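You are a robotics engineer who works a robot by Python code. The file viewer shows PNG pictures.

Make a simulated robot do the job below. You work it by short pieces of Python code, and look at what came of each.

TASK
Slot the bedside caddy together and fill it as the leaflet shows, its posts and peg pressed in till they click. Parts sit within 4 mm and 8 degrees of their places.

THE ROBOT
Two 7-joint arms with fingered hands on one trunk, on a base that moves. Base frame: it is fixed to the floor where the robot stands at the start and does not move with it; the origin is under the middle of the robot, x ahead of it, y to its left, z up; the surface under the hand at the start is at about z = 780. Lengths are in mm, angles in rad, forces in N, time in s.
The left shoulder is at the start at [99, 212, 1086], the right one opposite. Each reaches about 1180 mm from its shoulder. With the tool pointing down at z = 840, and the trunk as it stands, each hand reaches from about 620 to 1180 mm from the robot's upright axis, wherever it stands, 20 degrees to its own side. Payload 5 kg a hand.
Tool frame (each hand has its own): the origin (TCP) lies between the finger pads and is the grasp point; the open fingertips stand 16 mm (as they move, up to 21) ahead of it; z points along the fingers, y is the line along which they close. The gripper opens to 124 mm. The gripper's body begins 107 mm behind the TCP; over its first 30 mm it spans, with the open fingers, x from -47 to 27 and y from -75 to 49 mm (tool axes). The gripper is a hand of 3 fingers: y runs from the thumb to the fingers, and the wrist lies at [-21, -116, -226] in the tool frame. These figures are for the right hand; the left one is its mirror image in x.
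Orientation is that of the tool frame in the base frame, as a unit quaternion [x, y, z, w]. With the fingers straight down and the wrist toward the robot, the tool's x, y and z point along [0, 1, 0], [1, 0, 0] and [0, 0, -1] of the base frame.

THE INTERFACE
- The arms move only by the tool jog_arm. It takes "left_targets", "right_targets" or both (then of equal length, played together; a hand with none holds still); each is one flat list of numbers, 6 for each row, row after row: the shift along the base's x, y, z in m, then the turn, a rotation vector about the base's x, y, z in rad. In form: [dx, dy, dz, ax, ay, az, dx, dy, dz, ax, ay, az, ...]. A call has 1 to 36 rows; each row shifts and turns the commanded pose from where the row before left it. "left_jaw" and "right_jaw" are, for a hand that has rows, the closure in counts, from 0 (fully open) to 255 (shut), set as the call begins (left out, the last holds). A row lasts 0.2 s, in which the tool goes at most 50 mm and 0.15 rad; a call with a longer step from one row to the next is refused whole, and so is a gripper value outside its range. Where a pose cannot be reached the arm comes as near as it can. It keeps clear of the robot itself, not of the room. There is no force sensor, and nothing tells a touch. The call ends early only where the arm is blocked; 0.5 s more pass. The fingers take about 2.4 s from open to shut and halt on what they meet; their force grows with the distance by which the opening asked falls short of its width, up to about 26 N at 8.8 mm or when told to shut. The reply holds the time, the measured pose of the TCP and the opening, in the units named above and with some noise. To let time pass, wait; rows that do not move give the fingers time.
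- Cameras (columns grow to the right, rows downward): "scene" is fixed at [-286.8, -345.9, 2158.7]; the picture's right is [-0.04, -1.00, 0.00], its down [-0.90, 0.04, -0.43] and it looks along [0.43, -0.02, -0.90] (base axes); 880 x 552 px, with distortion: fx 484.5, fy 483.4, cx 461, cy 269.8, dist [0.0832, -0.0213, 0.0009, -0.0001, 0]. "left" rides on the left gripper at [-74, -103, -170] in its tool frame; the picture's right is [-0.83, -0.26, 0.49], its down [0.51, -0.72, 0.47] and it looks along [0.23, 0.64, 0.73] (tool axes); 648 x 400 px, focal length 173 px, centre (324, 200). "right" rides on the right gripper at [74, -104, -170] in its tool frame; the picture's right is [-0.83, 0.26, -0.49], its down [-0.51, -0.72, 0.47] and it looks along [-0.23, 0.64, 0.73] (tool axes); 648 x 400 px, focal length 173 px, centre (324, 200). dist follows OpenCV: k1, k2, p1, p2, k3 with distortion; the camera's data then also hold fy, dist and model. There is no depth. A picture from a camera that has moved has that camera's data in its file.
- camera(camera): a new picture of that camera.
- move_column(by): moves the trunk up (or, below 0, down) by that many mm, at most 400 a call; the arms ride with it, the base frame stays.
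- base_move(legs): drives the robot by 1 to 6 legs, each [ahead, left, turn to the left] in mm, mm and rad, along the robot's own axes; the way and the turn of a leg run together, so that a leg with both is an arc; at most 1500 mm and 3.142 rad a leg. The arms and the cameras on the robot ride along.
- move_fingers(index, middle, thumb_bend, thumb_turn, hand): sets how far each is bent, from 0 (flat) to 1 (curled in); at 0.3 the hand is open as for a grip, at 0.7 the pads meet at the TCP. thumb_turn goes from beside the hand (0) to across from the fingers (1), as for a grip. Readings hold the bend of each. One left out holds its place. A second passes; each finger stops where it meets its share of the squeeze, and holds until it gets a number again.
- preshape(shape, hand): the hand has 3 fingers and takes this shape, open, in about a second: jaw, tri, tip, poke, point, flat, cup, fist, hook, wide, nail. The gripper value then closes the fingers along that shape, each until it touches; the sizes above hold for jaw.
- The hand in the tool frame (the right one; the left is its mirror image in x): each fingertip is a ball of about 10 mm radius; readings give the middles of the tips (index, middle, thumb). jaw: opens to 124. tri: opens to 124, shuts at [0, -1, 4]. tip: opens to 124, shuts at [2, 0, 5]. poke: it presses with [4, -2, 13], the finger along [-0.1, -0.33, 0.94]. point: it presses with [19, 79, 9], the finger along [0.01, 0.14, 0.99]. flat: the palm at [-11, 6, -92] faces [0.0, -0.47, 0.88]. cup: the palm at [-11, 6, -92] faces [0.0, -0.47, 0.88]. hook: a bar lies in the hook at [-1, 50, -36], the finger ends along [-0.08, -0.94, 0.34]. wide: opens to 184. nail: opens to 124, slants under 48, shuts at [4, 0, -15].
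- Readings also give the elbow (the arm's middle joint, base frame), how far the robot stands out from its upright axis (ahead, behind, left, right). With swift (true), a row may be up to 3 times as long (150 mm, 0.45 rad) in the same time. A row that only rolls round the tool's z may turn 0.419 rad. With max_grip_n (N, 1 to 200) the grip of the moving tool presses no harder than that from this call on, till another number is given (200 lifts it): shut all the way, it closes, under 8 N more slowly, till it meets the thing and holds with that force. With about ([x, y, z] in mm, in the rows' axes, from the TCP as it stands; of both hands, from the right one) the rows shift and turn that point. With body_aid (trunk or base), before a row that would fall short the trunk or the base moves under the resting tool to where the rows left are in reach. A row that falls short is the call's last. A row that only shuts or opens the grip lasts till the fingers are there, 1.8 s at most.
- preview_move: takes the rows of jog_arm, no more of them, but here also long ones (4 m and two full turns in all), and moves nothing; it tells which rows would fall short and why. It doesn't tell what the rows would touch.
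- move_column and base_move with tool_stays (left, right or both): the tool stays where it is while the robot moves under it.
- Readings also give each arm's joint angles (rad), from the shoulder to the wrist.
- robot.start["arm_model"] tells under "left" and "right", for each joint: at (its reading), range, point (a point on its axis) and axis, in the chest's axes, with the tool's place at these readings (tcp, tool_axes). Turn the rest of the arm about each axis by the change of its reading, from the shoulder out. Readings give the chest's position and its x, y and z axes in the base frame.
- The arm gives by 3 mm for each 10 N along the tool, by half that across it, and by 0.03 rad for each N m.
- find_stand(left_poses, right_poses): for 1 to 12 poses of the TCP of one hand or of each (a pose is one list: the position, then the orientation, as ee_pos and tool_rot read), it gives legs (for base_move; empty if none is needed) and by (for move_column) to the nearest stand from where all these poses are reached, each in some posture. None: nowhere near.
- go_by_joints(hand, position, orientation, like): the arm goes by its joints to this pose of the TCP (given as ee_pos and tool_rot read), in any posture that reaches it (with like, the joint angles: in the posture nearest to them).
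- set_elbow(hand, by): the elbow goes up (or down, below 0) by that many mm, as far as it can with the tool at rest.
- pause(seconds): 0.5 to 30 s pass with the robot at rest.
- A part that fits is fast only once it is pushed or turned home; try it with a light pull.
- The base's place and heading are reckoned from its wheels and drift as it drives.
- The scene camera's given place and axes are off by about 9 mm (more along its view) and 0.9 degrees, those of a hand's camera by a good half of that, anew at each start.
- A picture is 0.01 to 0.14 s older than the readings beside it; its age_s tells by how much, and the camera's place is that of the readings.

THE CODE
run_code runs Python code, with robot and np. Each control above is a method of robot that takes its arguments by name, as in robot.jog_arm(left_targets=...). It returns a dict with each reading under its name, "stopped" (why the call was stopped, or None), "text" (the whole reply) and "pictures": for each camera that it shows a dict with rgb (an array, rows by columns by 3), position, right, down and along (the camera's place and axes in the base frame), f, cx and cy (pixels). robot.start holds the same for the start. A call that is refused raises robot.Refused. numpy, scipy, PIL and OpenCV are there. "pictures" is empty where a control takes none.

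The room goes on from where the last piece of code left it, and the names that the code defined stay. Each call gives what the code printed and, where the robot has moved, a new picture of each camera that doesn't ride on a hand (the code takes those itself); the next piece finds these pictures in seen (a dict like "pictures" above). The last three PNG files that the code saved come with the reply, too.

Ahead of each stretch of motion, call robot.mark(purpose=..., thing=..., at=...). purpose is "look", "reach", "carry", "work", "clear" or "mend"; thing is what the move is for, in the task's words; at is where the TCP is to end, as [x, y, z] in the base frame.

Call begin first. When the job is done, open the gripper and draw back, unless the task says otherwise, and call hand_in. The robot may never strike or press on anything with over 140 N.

Request:
begin()

```text
The code runs in /workdir/runs/start0.
t: 0.0
left_ee_pos: [640.3, 567.2, 1010.0]
left_tool_rot: [0.707, 0.707, 0.001, 0.0]
left_opening: 123.5
left_shape: jaw
left_bend: [0.3, 0.3, 0.3, 0.97]
left_fingertips: [[-9.7, 70.6, 4.0], [16.4, 70.9, 5.1], [-0.2, -72.0, 2.0]]
left_joint angles: [0.937, 1.33, 0.227, 1.918, 1.316, -1.536, 0.284]
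left_elbow: [165.3, 679.1, 995.2]
right_ee_pos: [646.1, -70.4, 1012.8]
right_tool_rot: [0.707, 0.707, 0.0, 0.0]
right_opening: 123.7
right_shape: jaw
right_bend: [0.3, 0.3, 0.3, 0.97]
right_fingertips: [[9.1, 71.1, 3.4], [-16.2, 72.7, 5.0], [-0.4, -72.0, 2.1]]
right_joint angles: [1.934, 0.614, -0.878, 2.225, 0.998, -2.011, 1.218]
right_elbow: [497.8, -465.3, 999.4]
trunk travel left (down, up): [-275.0, 288.0]
robot x, y, heading: [2.5, 2.0, -0.001]
stands out: [742.0, 297.0, 760.0, 557.0]
chest position: [81.4, 0.6, 1098.9]
chest axes: [[0.8074, 0.0, -0.59], [0.0, 1.0, 0.0], [0.59, 0.0, 0.8074]]
at 0 s; pictures: scene
```

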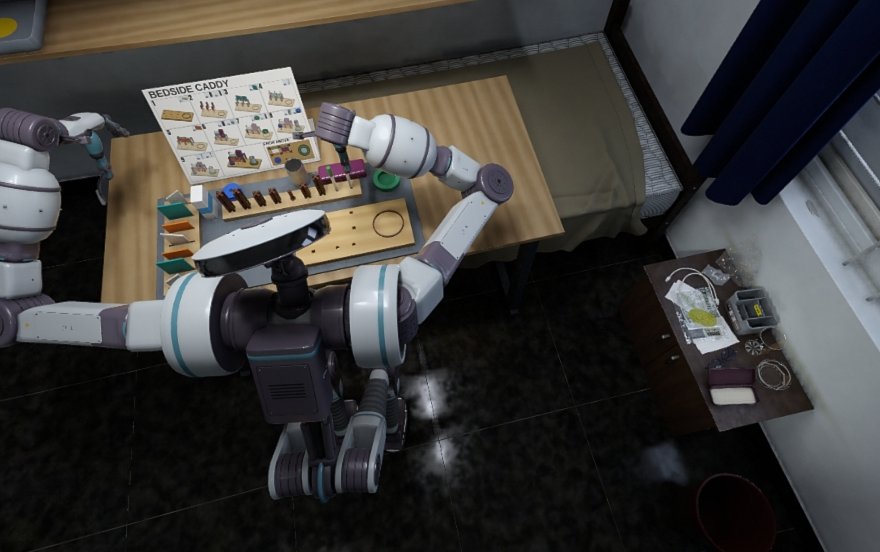

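```python
import numpy as np, cv2
from PIL import Image
print(robot.start.keys())
print({k:v for k,v in robot.start.items() if k not in('pictures',)})
P={}
for c in ['scene','left','right']:
    r=robot.camera(camera=c); P[c]=r['pictures'][c]
    print(c,{k:v for k,v in P[c].items() if k!='rgb'})
def save(im,name,s=1,box=None):
    a=im['rgb'] if isinstance(im,dict) else im
    if box: a=a[box[1]:box[3],box[0]:box[2]]
    Image.fromarray(cv2.resize(a,None,fx=s,fy=s,interpolation=cv2.INTER_CUBIC)).save(name)
save(P['scene'],'s.png',4,(120,50,460,310))
save(P['left'],'l.png',2)
save(P['right'],'r.png',2)
```

```text
dict_keys(['stopped', 'text', 't', 'left_ee_pos', 'left_tool_rot', 'left_opening', 'left_shape', 'left_bend', 'left_fingertips', 'left_joint angles', 'left_elbow', 'right_ee_pos', 'right_tool_rot', 'right_opening', 'right_shape', 'right_bend', 'right_fingertips', 'right_joint angles', 'right_elbow', 'trunk travel left (down, up)', 'robot x, y, heading', 'stands out', 'chest position', 'chest axes', 'pictures', 'arm_model'])
{'stopped': None, 'text': 't: 0.0\nleft_ee_pos: [640.3, 567.2, 1010.0]\nleft_tool_rot: [0.707, 0.707, 0.001, 0.0]\nleft_opening: 123.5\nleft_shape: jaw\nleft_bend: [0.3, 0.3, 0.3, 0.97]\nleft_fingertips: [[-9.7, 70.6, 4.0], [16.4, 70.9, 5.1], [-0.2, -72.0, 2.0]]\nleft_joint angles: [0.937, 1.33, 0.227, 1.918, 1.316, -1.536, 0.284]\nleft_elbow: [165.3, 679.1, 995.2]\nright_ee_pos: [646.1, -70.4, 1012.8]\nright_tool_rot: [0.707, 0.707, 0.0, 0.0]\nright_opening: 123.7\nright_shape: jaw\nright_bend: [0.3, 0.3, 0.3, 0.97]\nright_fingertips: [[9.1, 71.1, 3.4], [-16.2, 72.7, 5.0], [-0.4, -72.0, 2.1]]\nright_joint angles: [1.934, 0.614, -0.878, 2.225, 0.998, -2.011, 1.218]\nright_elbow: [497.8, -465.3, 999.4]\ntrunk travel left (down, up): [-275.0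, 288.0]\nrobot x, y, heading: [2.5, 2.0, -0.001]\nstands out: [742.0, 297.0, 760.0, 557.0]\nchest position: [81.4, 0.6, 1098.9]\nchest axes: [[0.8074, 0.0, -0.59], [0.0, 1.0, 0.0], [0.59, 0.0, 0.8074]]', 't': 0.0, 'left_ee_pos': [640.3, 567.2, 1010.0], 'left_tool_rot': [0.707, 0.707, 0.001, 0.0], 'left_opening': 123.5, 'left_shape': 'jaw', 'left_bend': [0.3, 0.3, 0.3, 0.97], 'left_fingertips': [[-9.7, 70.6, 4.0], [16.4, 70.9, 5.1], [-0.2, -72.0, 2.0]], 'left_joint angles': [0.937, 1.33, 0.227, 1.918, 1.316, -1.536, 0.284], 'left_elbow': [165.3, 679.1, 995.2], 'right_ee_pos': [646.1, -70.4, 1012.8], 'right_tool_rot': [0.707, 0.707, 0.0, 0.0], 'right_opening': 123.7, 'right_shape': 'jaw', 'right_bend': [0.3, 0.3, 0.3, 0.97], 'right_fingertips': [[9.1, 71.1, 3.4], [-16.2, 72.7, 5.0], [-0.4, -72.0, 2.1]], 'right_joint angles': [1.934, 0.614, -0.878, 2.225, 0.998, -2.011, 1.218], 'right_elbow': [497.8, -465.3, 999.4], 'trunk travel left (down, up)': [-275.0, 288.0], 'robot x, y, heading': [2.5, 2.0, -0.001], 'stands out': [742.0, 297.0, 760.0, 557.0], 'chest position': [81.4, 0.6, 1098.9], 'chest axes': [[0.8074, 0.0, -0.59], [0.0, 1.0, 0.0], [0.59, 0.0, 0.8074]], 'arm_model': {'left': {'at': [0.93724, 1.33029, 0.22654, 1.91742, 1.31685, -1.53589, 0.28414], 'range': [[-1.15192, 2.96706], [-0.40143, 2.56563], [-2.56563, 2.56563], [0.03491, 2.51327], [-2.86234, 2.86234], [-2.00713, 2.00713], [-3.00197, 3.00197]], 'point': [[20.0, 127.9, 0.0], [20.0, 211.7, 0.0], [47.5, 351.1, -20.2], [126.2, 678.3, -34.6], [181.7, 672.2, 100.1], [275.4, 588.3, 372.7], [328.0, 588.2, 356.8]], 'axis': [[0.0, -1.0, 0.0], [0.592, 0.0, 0.8059], [-0.1919, -0.9712, 0.141], [0.8957, -0.2321, -0.3793], [-0.312, 0.2796, -0.908], [-0.0815, -0.9601, -0.2676], [-0.9569, 0.0003, 0.2904]], 'slides': [False,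 False, False, False, False, False, False], 'tcp': [501.8, 566.8, 258.8], 'tool_axes': [[0.0001, 1.0, -0.0006], [0.8078, 0.0003, 0.5894], [0.5894, -0.0006, -0.8078]]}, 'right': {'at': [1.9333, 0.61383, -0.87755, 2.22529, 0.99885, -2.0101, 1.21824], 'range': [[-1.15192, 2.96706], [-0.40143, 2.56563], [-2.56563, 2.56563], [0.03491, 2.51327], [-2.86234, 2.86234], [-2.00713, 2.00713], [-3.00197, 3.00197]], 'point': [[20.0, -128.0, 0.0], [20.0, -211.7, 0.0], [129.7, -294.4, 41.6], [392.4, -464.7, 165.8], [373.5, -347.4, 250.2], [278.5, -92.3, 377.0], [331.2, -92.3, 361.1]], 'axis': [[0.0, -1.0, 0.0], [0.3546, 0.0, -0.935], [0.7643, -0.576, 0.2898], [-0.6169, -0.5224, 0.5886], [-0.3164, 0.8494, 0.4223], [0.272, -0.3453, 0.8982], [0.9571, 0.0, -0.2898]], 'slides': [False, False, False, False, False, False, False], 'tcp': [505.1, -71.0, 263.2], 'tool_axes': [[0.0, 1.0, 0.0], [0.8074, 0.0, 0.59], [0.59, 0.0, -0.8074]]}}}
scene {'position': array([-286.8, -345.9, 2158.7]), 'right': array([-0.0414, -0.9991,  0.    ]), 'down': array([-0.9034,  0.0375, -0.4272]), 'along': array([ 0.4269, -0.0177, -0.9041]), 'f': 484.5, 'cx': 461.0, 'cy': 269.8, 'fy': 483.4, 'dist': array([ 0.0832, -0.0213,  0.0009, -0.0001,  0.    ]), 'model': 'radial', 'age_s': 0.034}
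left {'position': array([ 538. ,  493.1, 1182.7]), 'right': array([-0.2612, -0.8306, -0.4919]), 'down': array([-0.7231,  0.5059, -0.4702]), 'along': array([ 0.6394,  0.2328, -0.7328]), 'f': 172.9, 'cx': 324.0, 'cy': 200.0, 'age_s': 0.049}
right {'position': array([ 542.1,    2.6, 1182.9]), 'right': array([ 0.2615, -0.83  ,  0.4927]), 'down': array([-0.7206, -0.5075, -0.4724]), 'along': array([ 0.6421, -0.2315, -0.7308]), 'f': 172.9, 'cx': 324.0, 'cy': 200.0, 'age_s': 0.052}
at 0 s; pictures: s.png, l.png, r.png
```

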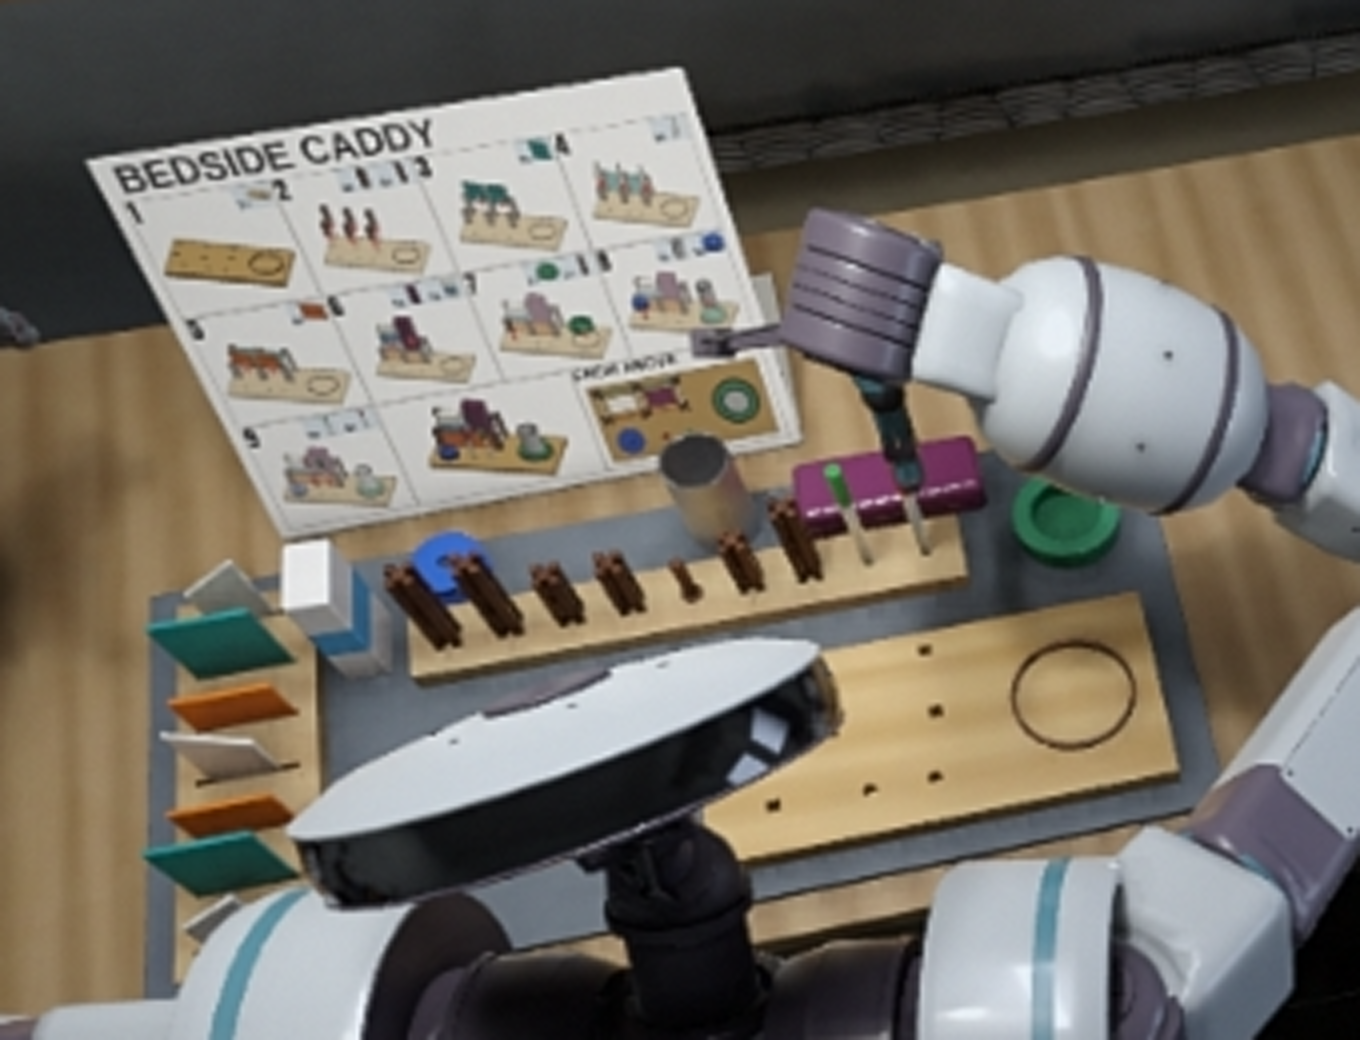

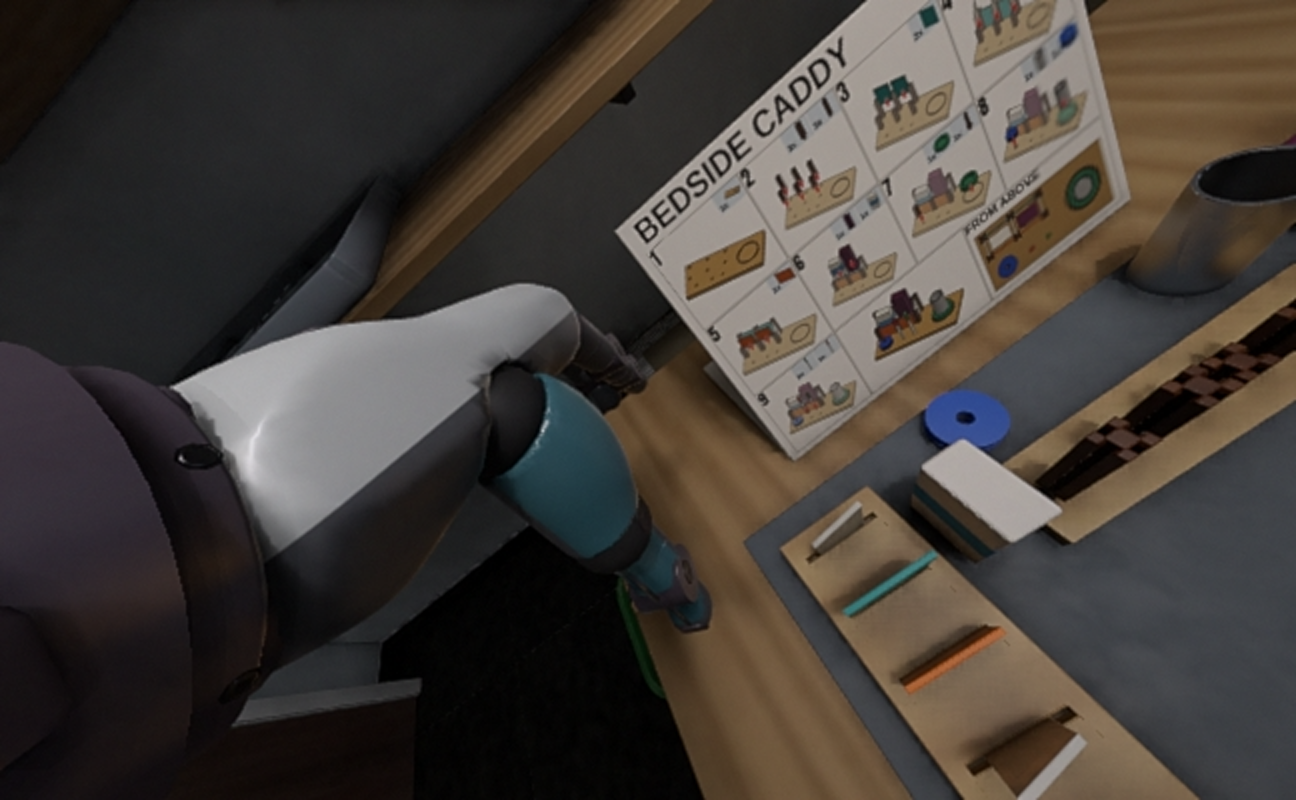

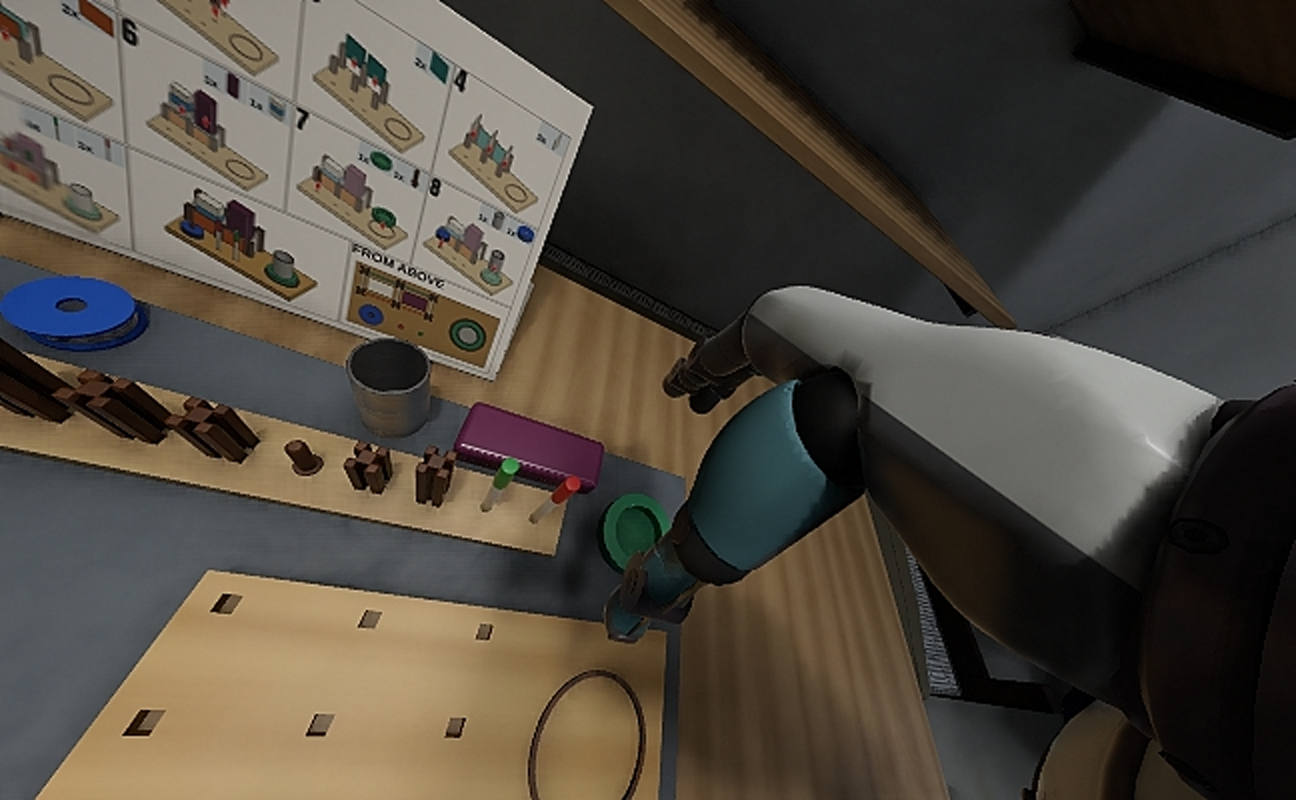

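```python
def shot(c,n=6):
    ps=[robot.camera(camera=c)['pictures'][c] for i in range(n)]
    p=dict(ps[-1]); p['rgb']=np.mean([q['rgb'].astype(float) for q in ps],0).round().astype(np.uint8)
    for k in ['position','right','down','along']: p[k]=np.mean([q[k] for q in ps],0)
    p['cam']=c
    return p
S0=shot('scene',10);L0=shot('left',10);R0=shot('right',10)
def Rm(p):
    M=np.array([p['right'],p['down'],p['along']],float)
    u,s,vt=np.linalg.svd(M); return u@vt
def Km(p): return np.array([[p['f'],0,p['cx']],[0,p.get('fy',p['f']),p['cy']],[0,0,1.]])
def proj(p,X):
    X=np.asarray(X,float); sh=X.shape[:-1]; X=X.reshape(-1,3)
    c=(X-p['position'])@Rm(p).T
    x=c[:,0]/c[:,2];y=c[:,1]/c[:,2]
    if 'dist' in p:
        k1,k2,p1,p2,k3=p['dist']; r2=x*x+y*y; d=1+k1*r2+k2*r2**2+k3*r2**3
        x,y=x*d+2*p1*x*y+p2*(r2+2*x*x), y*d+p1*(r2+2*y*y)+2*p2*x*y
    K=Km(p); return np.stack([K[0,0]*x+K[0,2],K[1,1]*y+K[1,2]],-1).reshape(sh+(2,))
def ray(p,uv):
    uv=np.asarray(uv,float).reshape(-1,1,2)
    n=cv2.undistortPoints(uv,Km(p),np.array(p.get('dist',np.zeros(5)),float)).reshape(-1,2)
    d=np.c_[n,np.ones(len(n))]@Rm(p); d/=np.linalg.norm(d,axis=1)[:,None]
    return d[0] if len(d)==1 else d
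def onz(p,uv,z):
    d=ray(p,uv); t=(z-p['position'][2])/d[...,2]
    return p['position']+d*np.asarray(t)[...,None]
def tri(obs):
    A=np.zeros((3,3));b=np.zeros(3)
    for p,uv in obs:
        d=ray(p,uv);M=np.eye(3)-np.outer(d,d);A+=M;b+=M@p['position']
    X=np.linalg.solve(A,b)
    return X,[np.round(proj(p,X)-np.array(uv),1) for p,uv in obs]
save(S0,'s.png',8,(135,60,325,190))
save(L0,'l.png',5,(300,0,580,240))
save(R0,'r.png',5,(0,0,310,200))
```

```text
at 0 s; pictures: s.png, l.png, r.png
```

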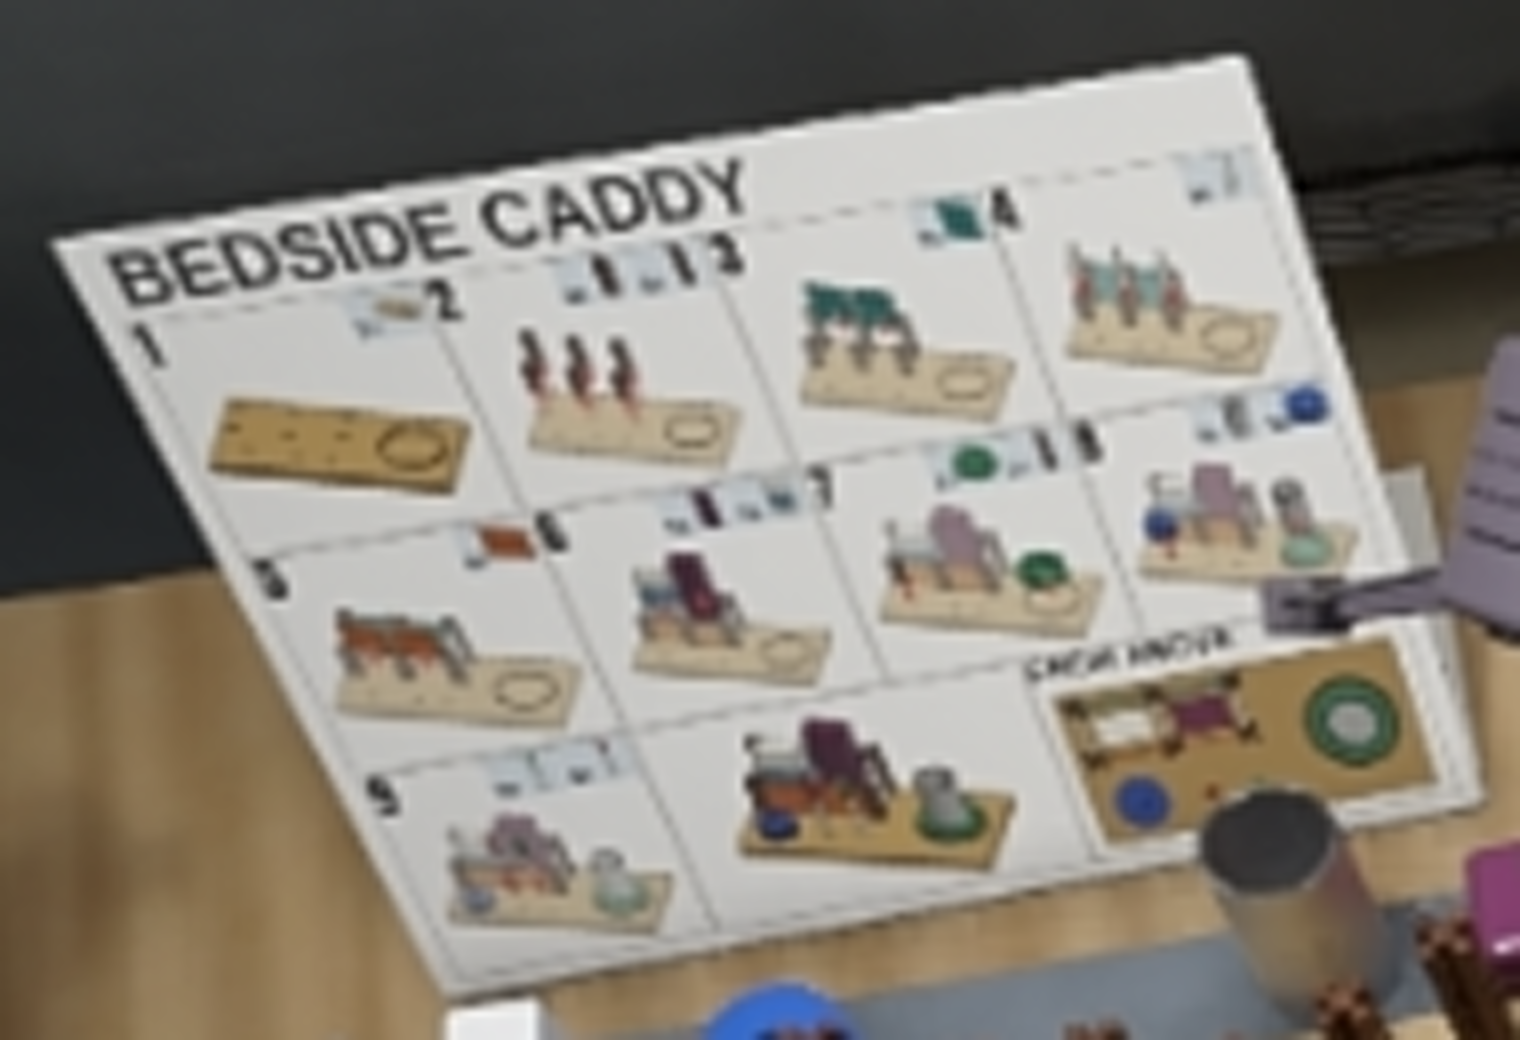

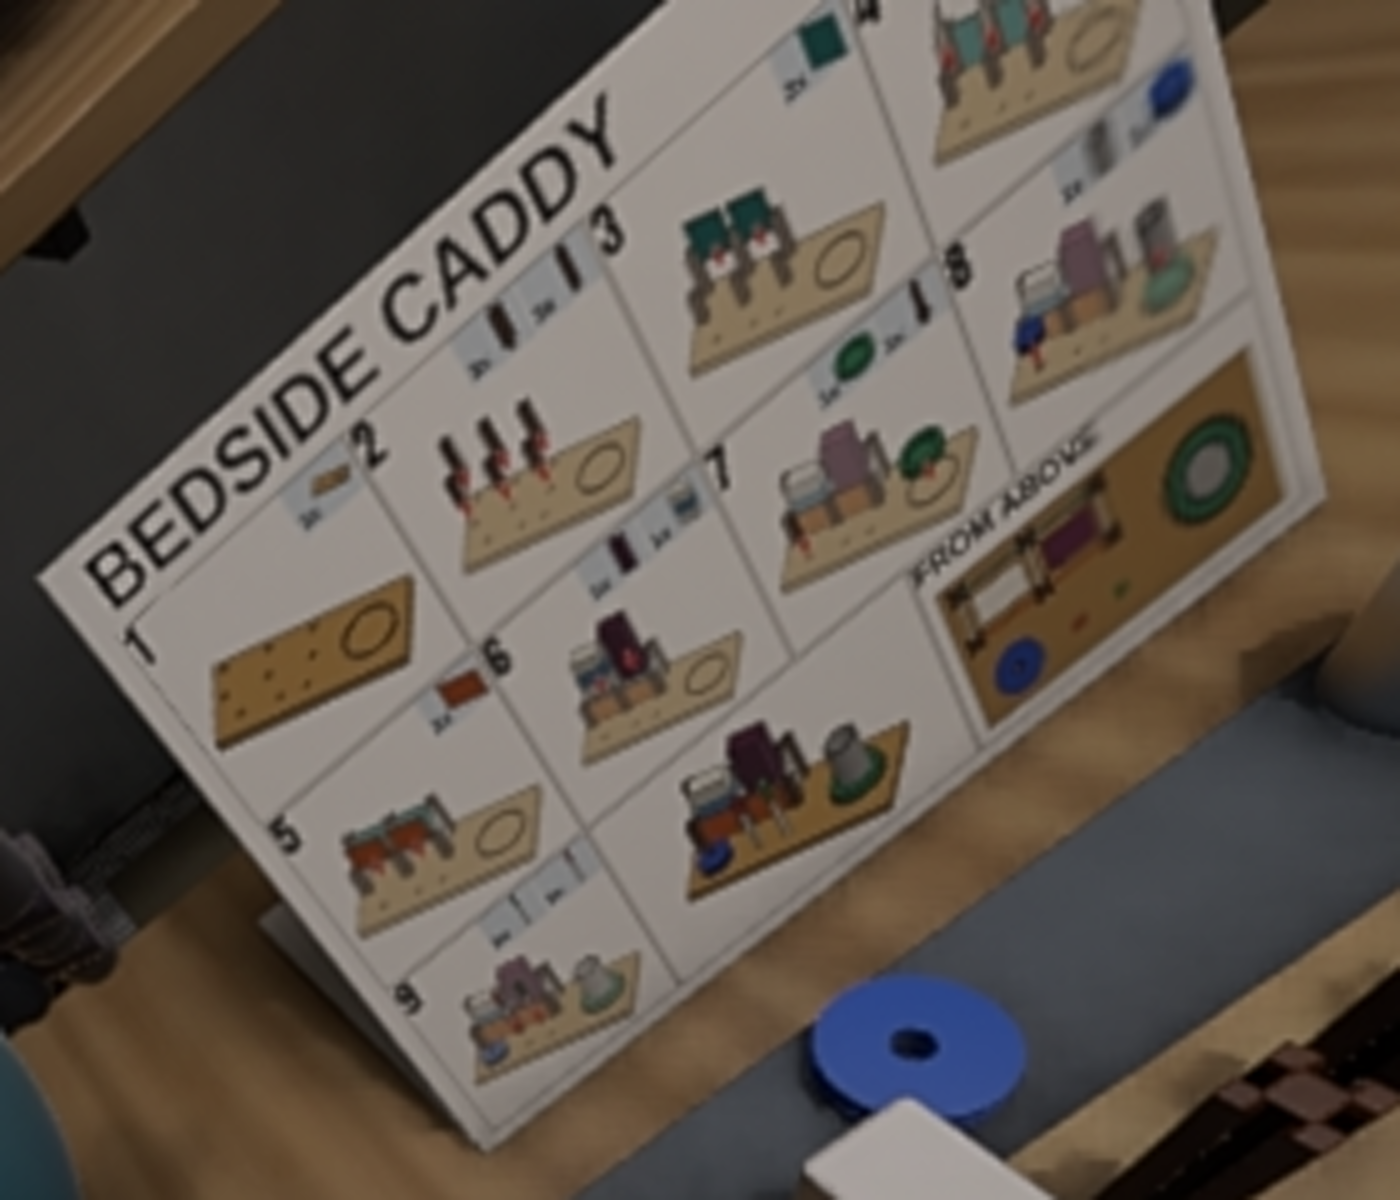

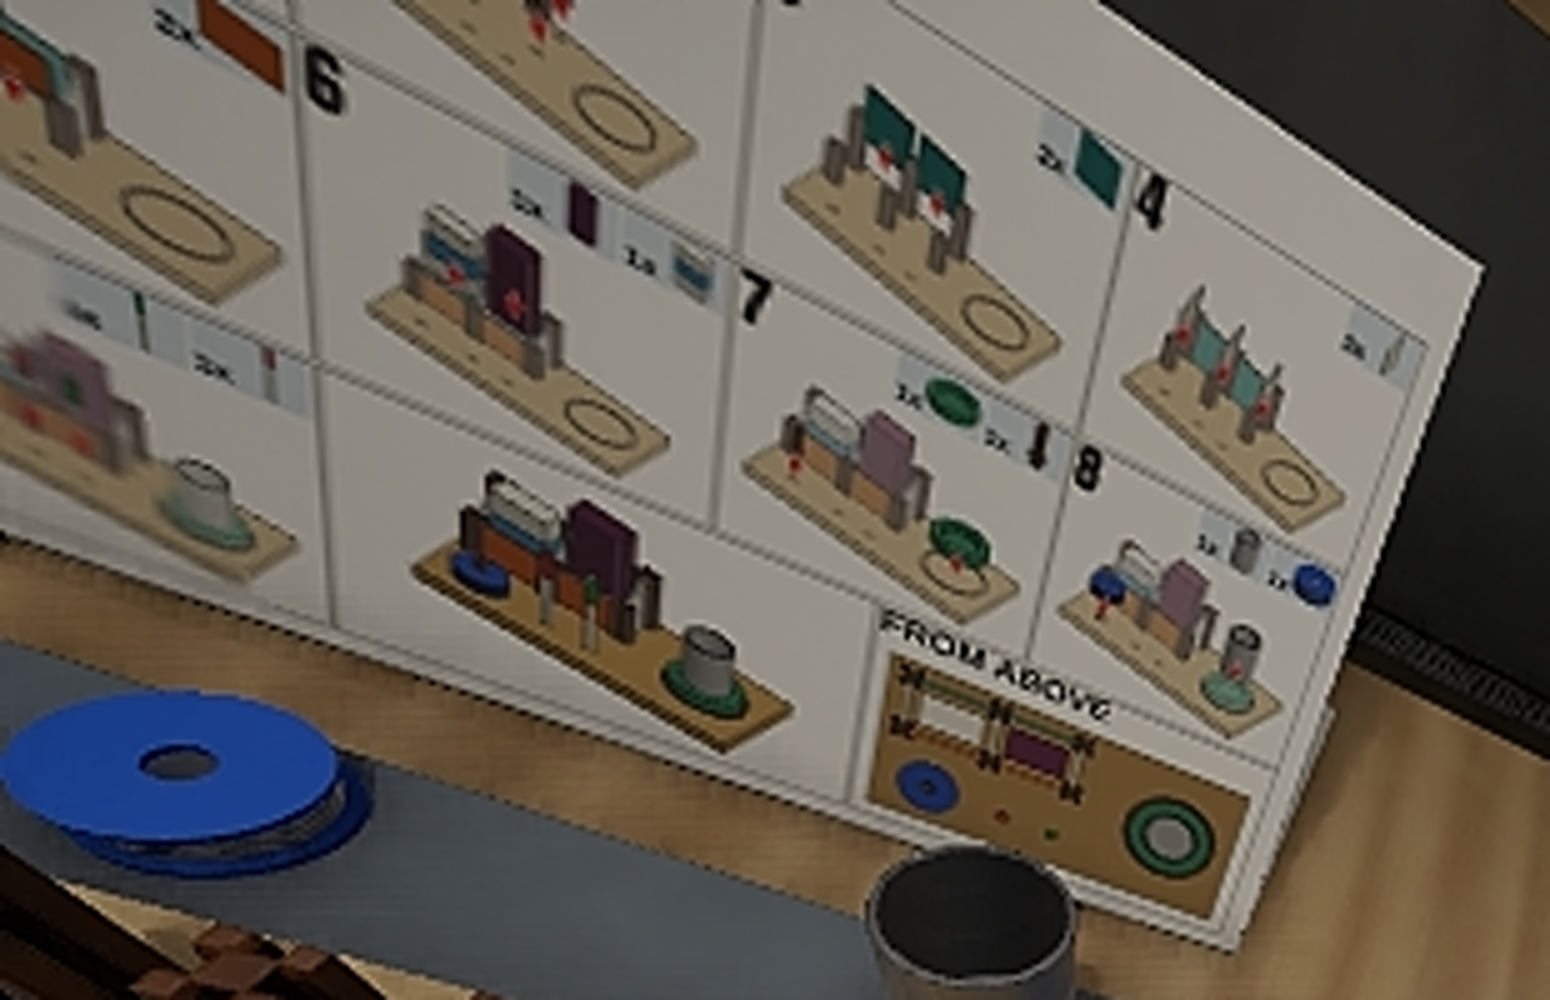

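```python
def grid(p,name,box,s,step=10,marks=None,gam=1.0):
    a=p['rgb'][box[1]:box[3],box[0]:box[2]]
    if gam!=1: a=(255*(a/255.)**gam).astype(np.uint8)
    a=cv2.resize(a,None,fx=s,fy=s,interpolation=cv2.INTER_CUBIC).copy()
    for x in range((box[0]+step-1)//step*step,box[2],step):
        X=int(round((x-box[0]+.5)*s-.5)); cv2.line(a,(X,0),(X,8),(255,255,0),1); cv2.line(a,(X,a.shape[0]-8),(X,a.shape[0]),(255,255,0),1)
        cv2.putText(a,str(x),(X-12,20),0,.4,(255,255,0),1)
    for y in range((box[1]+step-1)//step*step,box[3],step):
        Y=int(round((y-box[1]+.5)*s-.5)); cv2.line(a,(0,Y),(8,Y),(255,255,0),1); cv2.putText(a,str(y),(10,Y+4),0,.4,(255,255,0),1)
    if marks is not None:
        for m in marks:
            m=np.asarray(m,float)
            q=((m-np.array(box[:2])+.5)*s-.5)
            if q.ndim==1: cv2.drawMarker(a,tuple(int(round(v)) for v in q),(0,255,255),cv2.MARKER_CROSS,9,1)
            else: cv2.polylines(a,[np.round(q*16).astype(np.int32)],False,(0,255,255),1,cv2.LINE_AA,4)
    Image.fromarray(a).save(name)
grid(S0,'s.png',(150,150,290,300),8,gam=.8)
grid(S0,'s2.png',(280,140,430,290),8,gam=.8)
grid(R0,'r.png',(0,130,350,400),4,step=20,gam=.7)
```

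```text
at 0 s; pictures: s.png, s2.png, r.png
```

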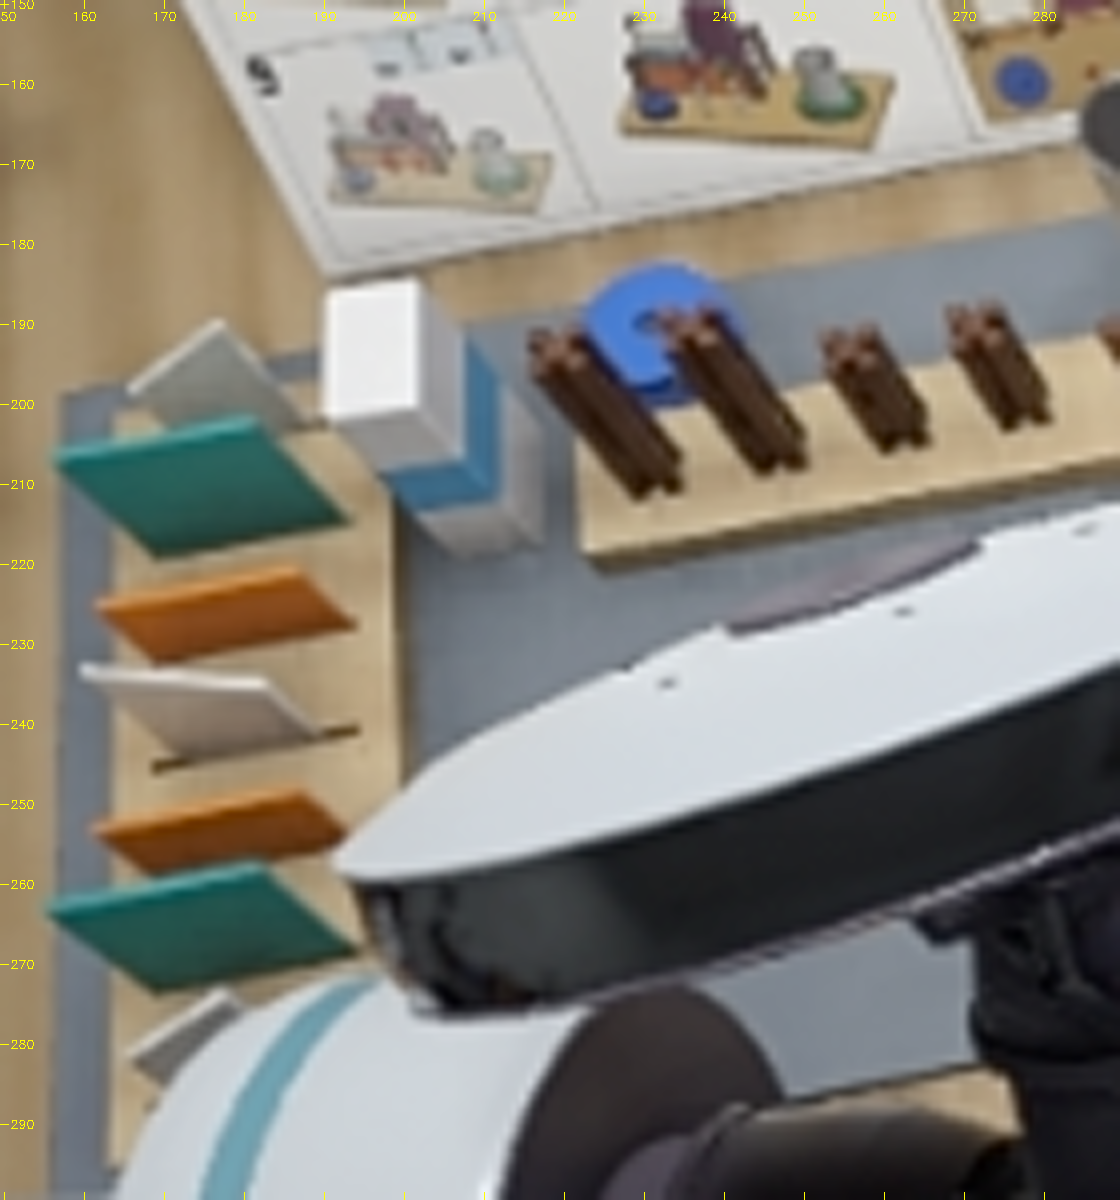

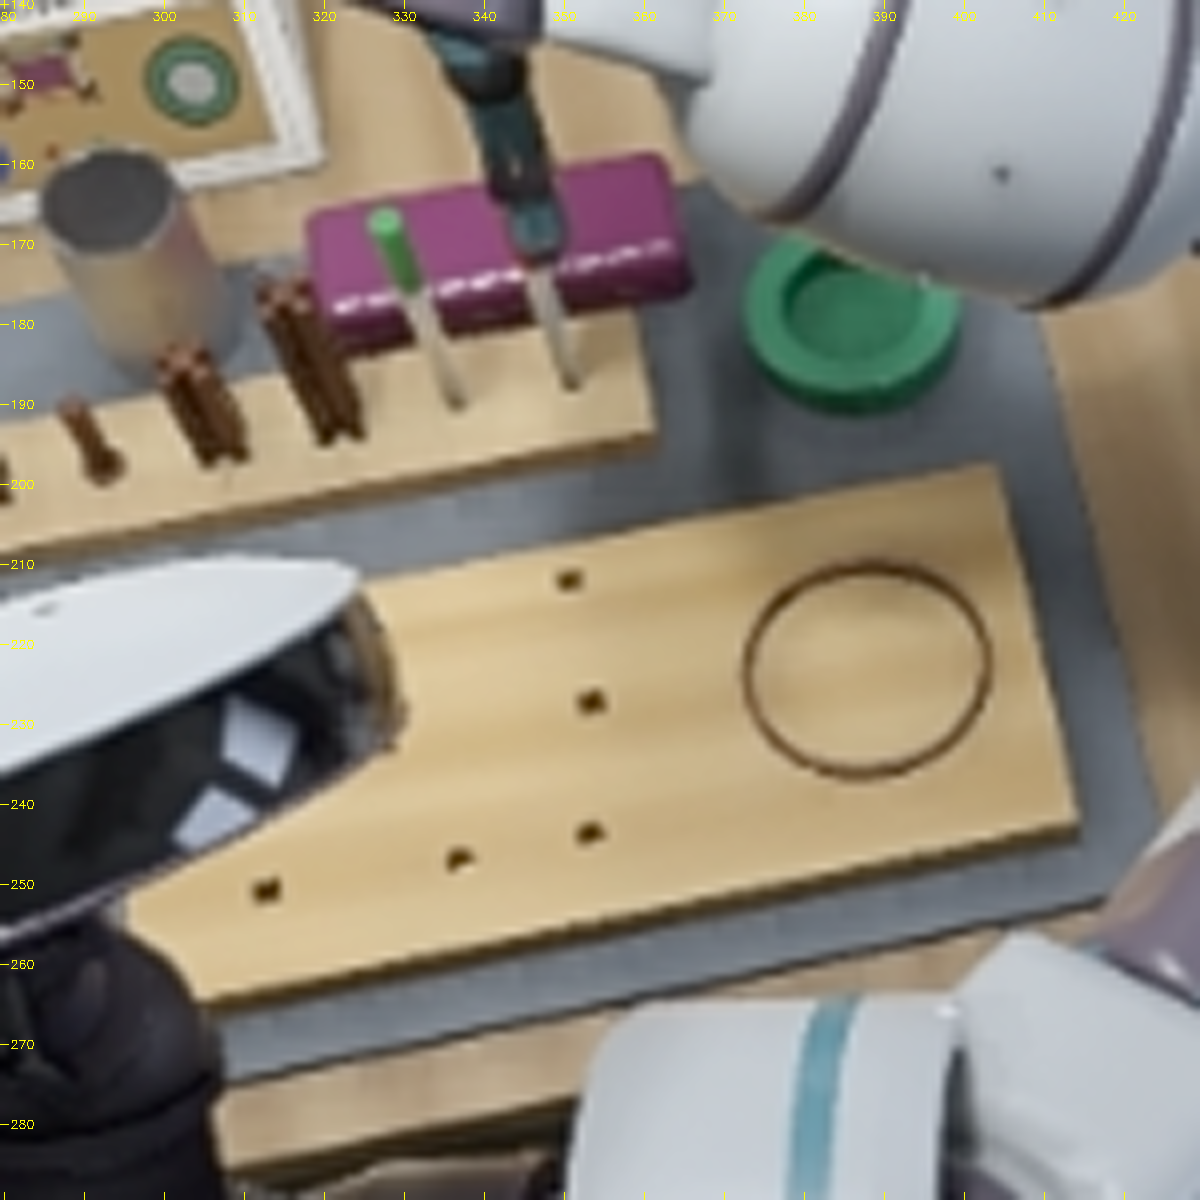

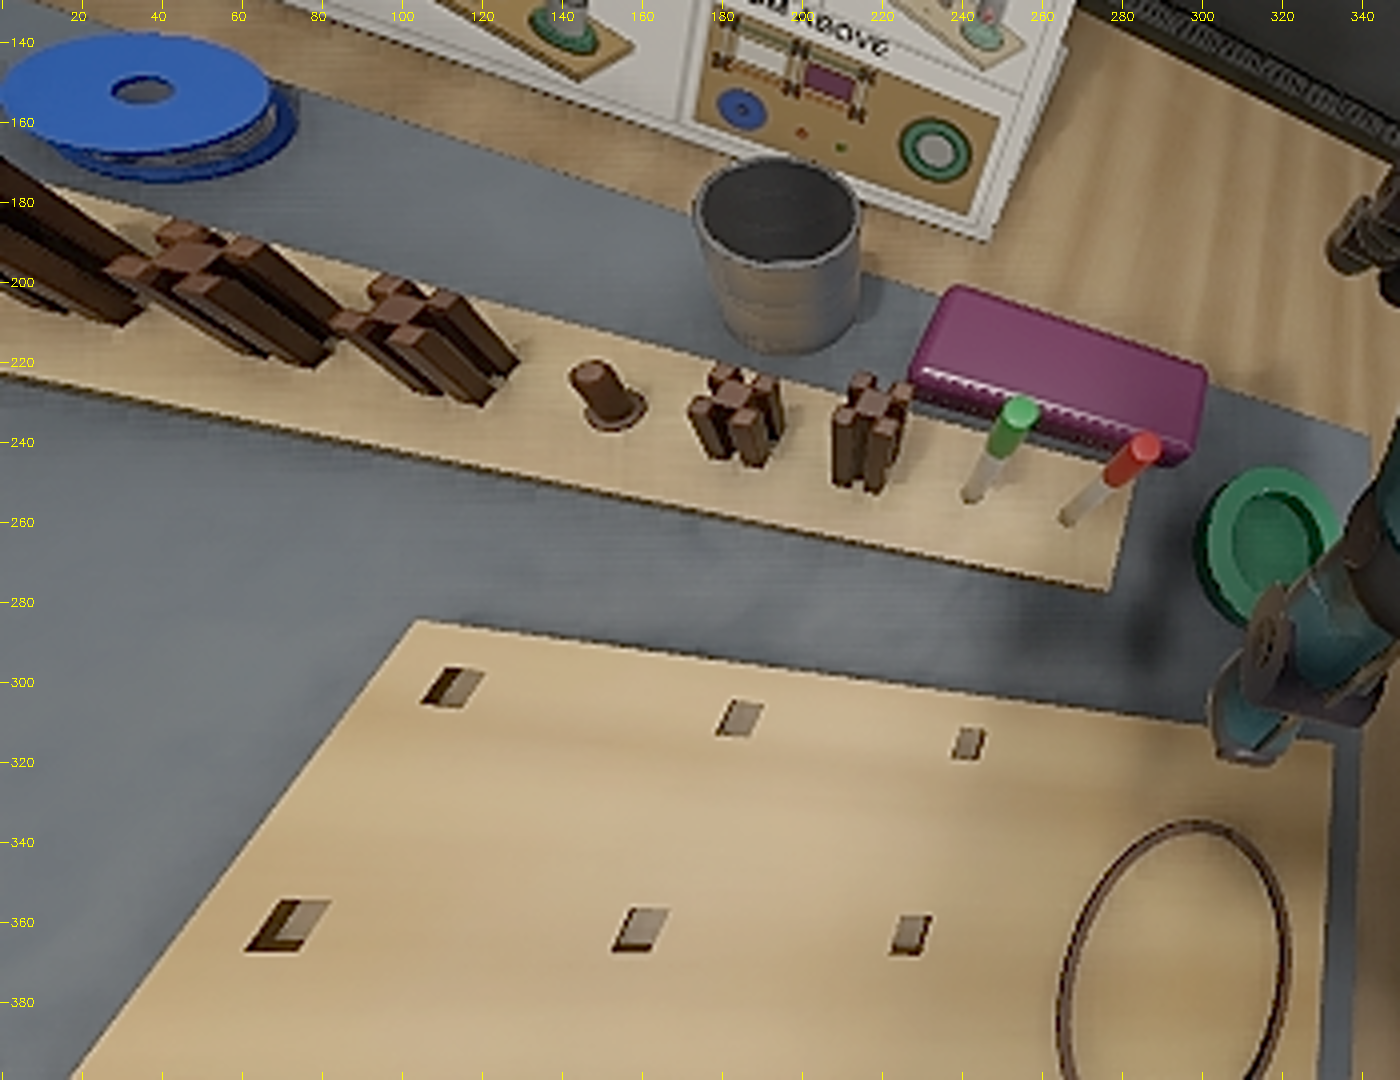

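```python
grid(L0,'l.png',(360,180,648,400),5,step=20,gam=.7)
grid(R0,'r.png',(0,160,160,260),9,step=10,gam=.55)
grid(R0,'r2.png',(130,160,310,290),8,step=10,gam=.55)
```

```text
at 0 s; pictures: l.png, r.png, r2.png
```

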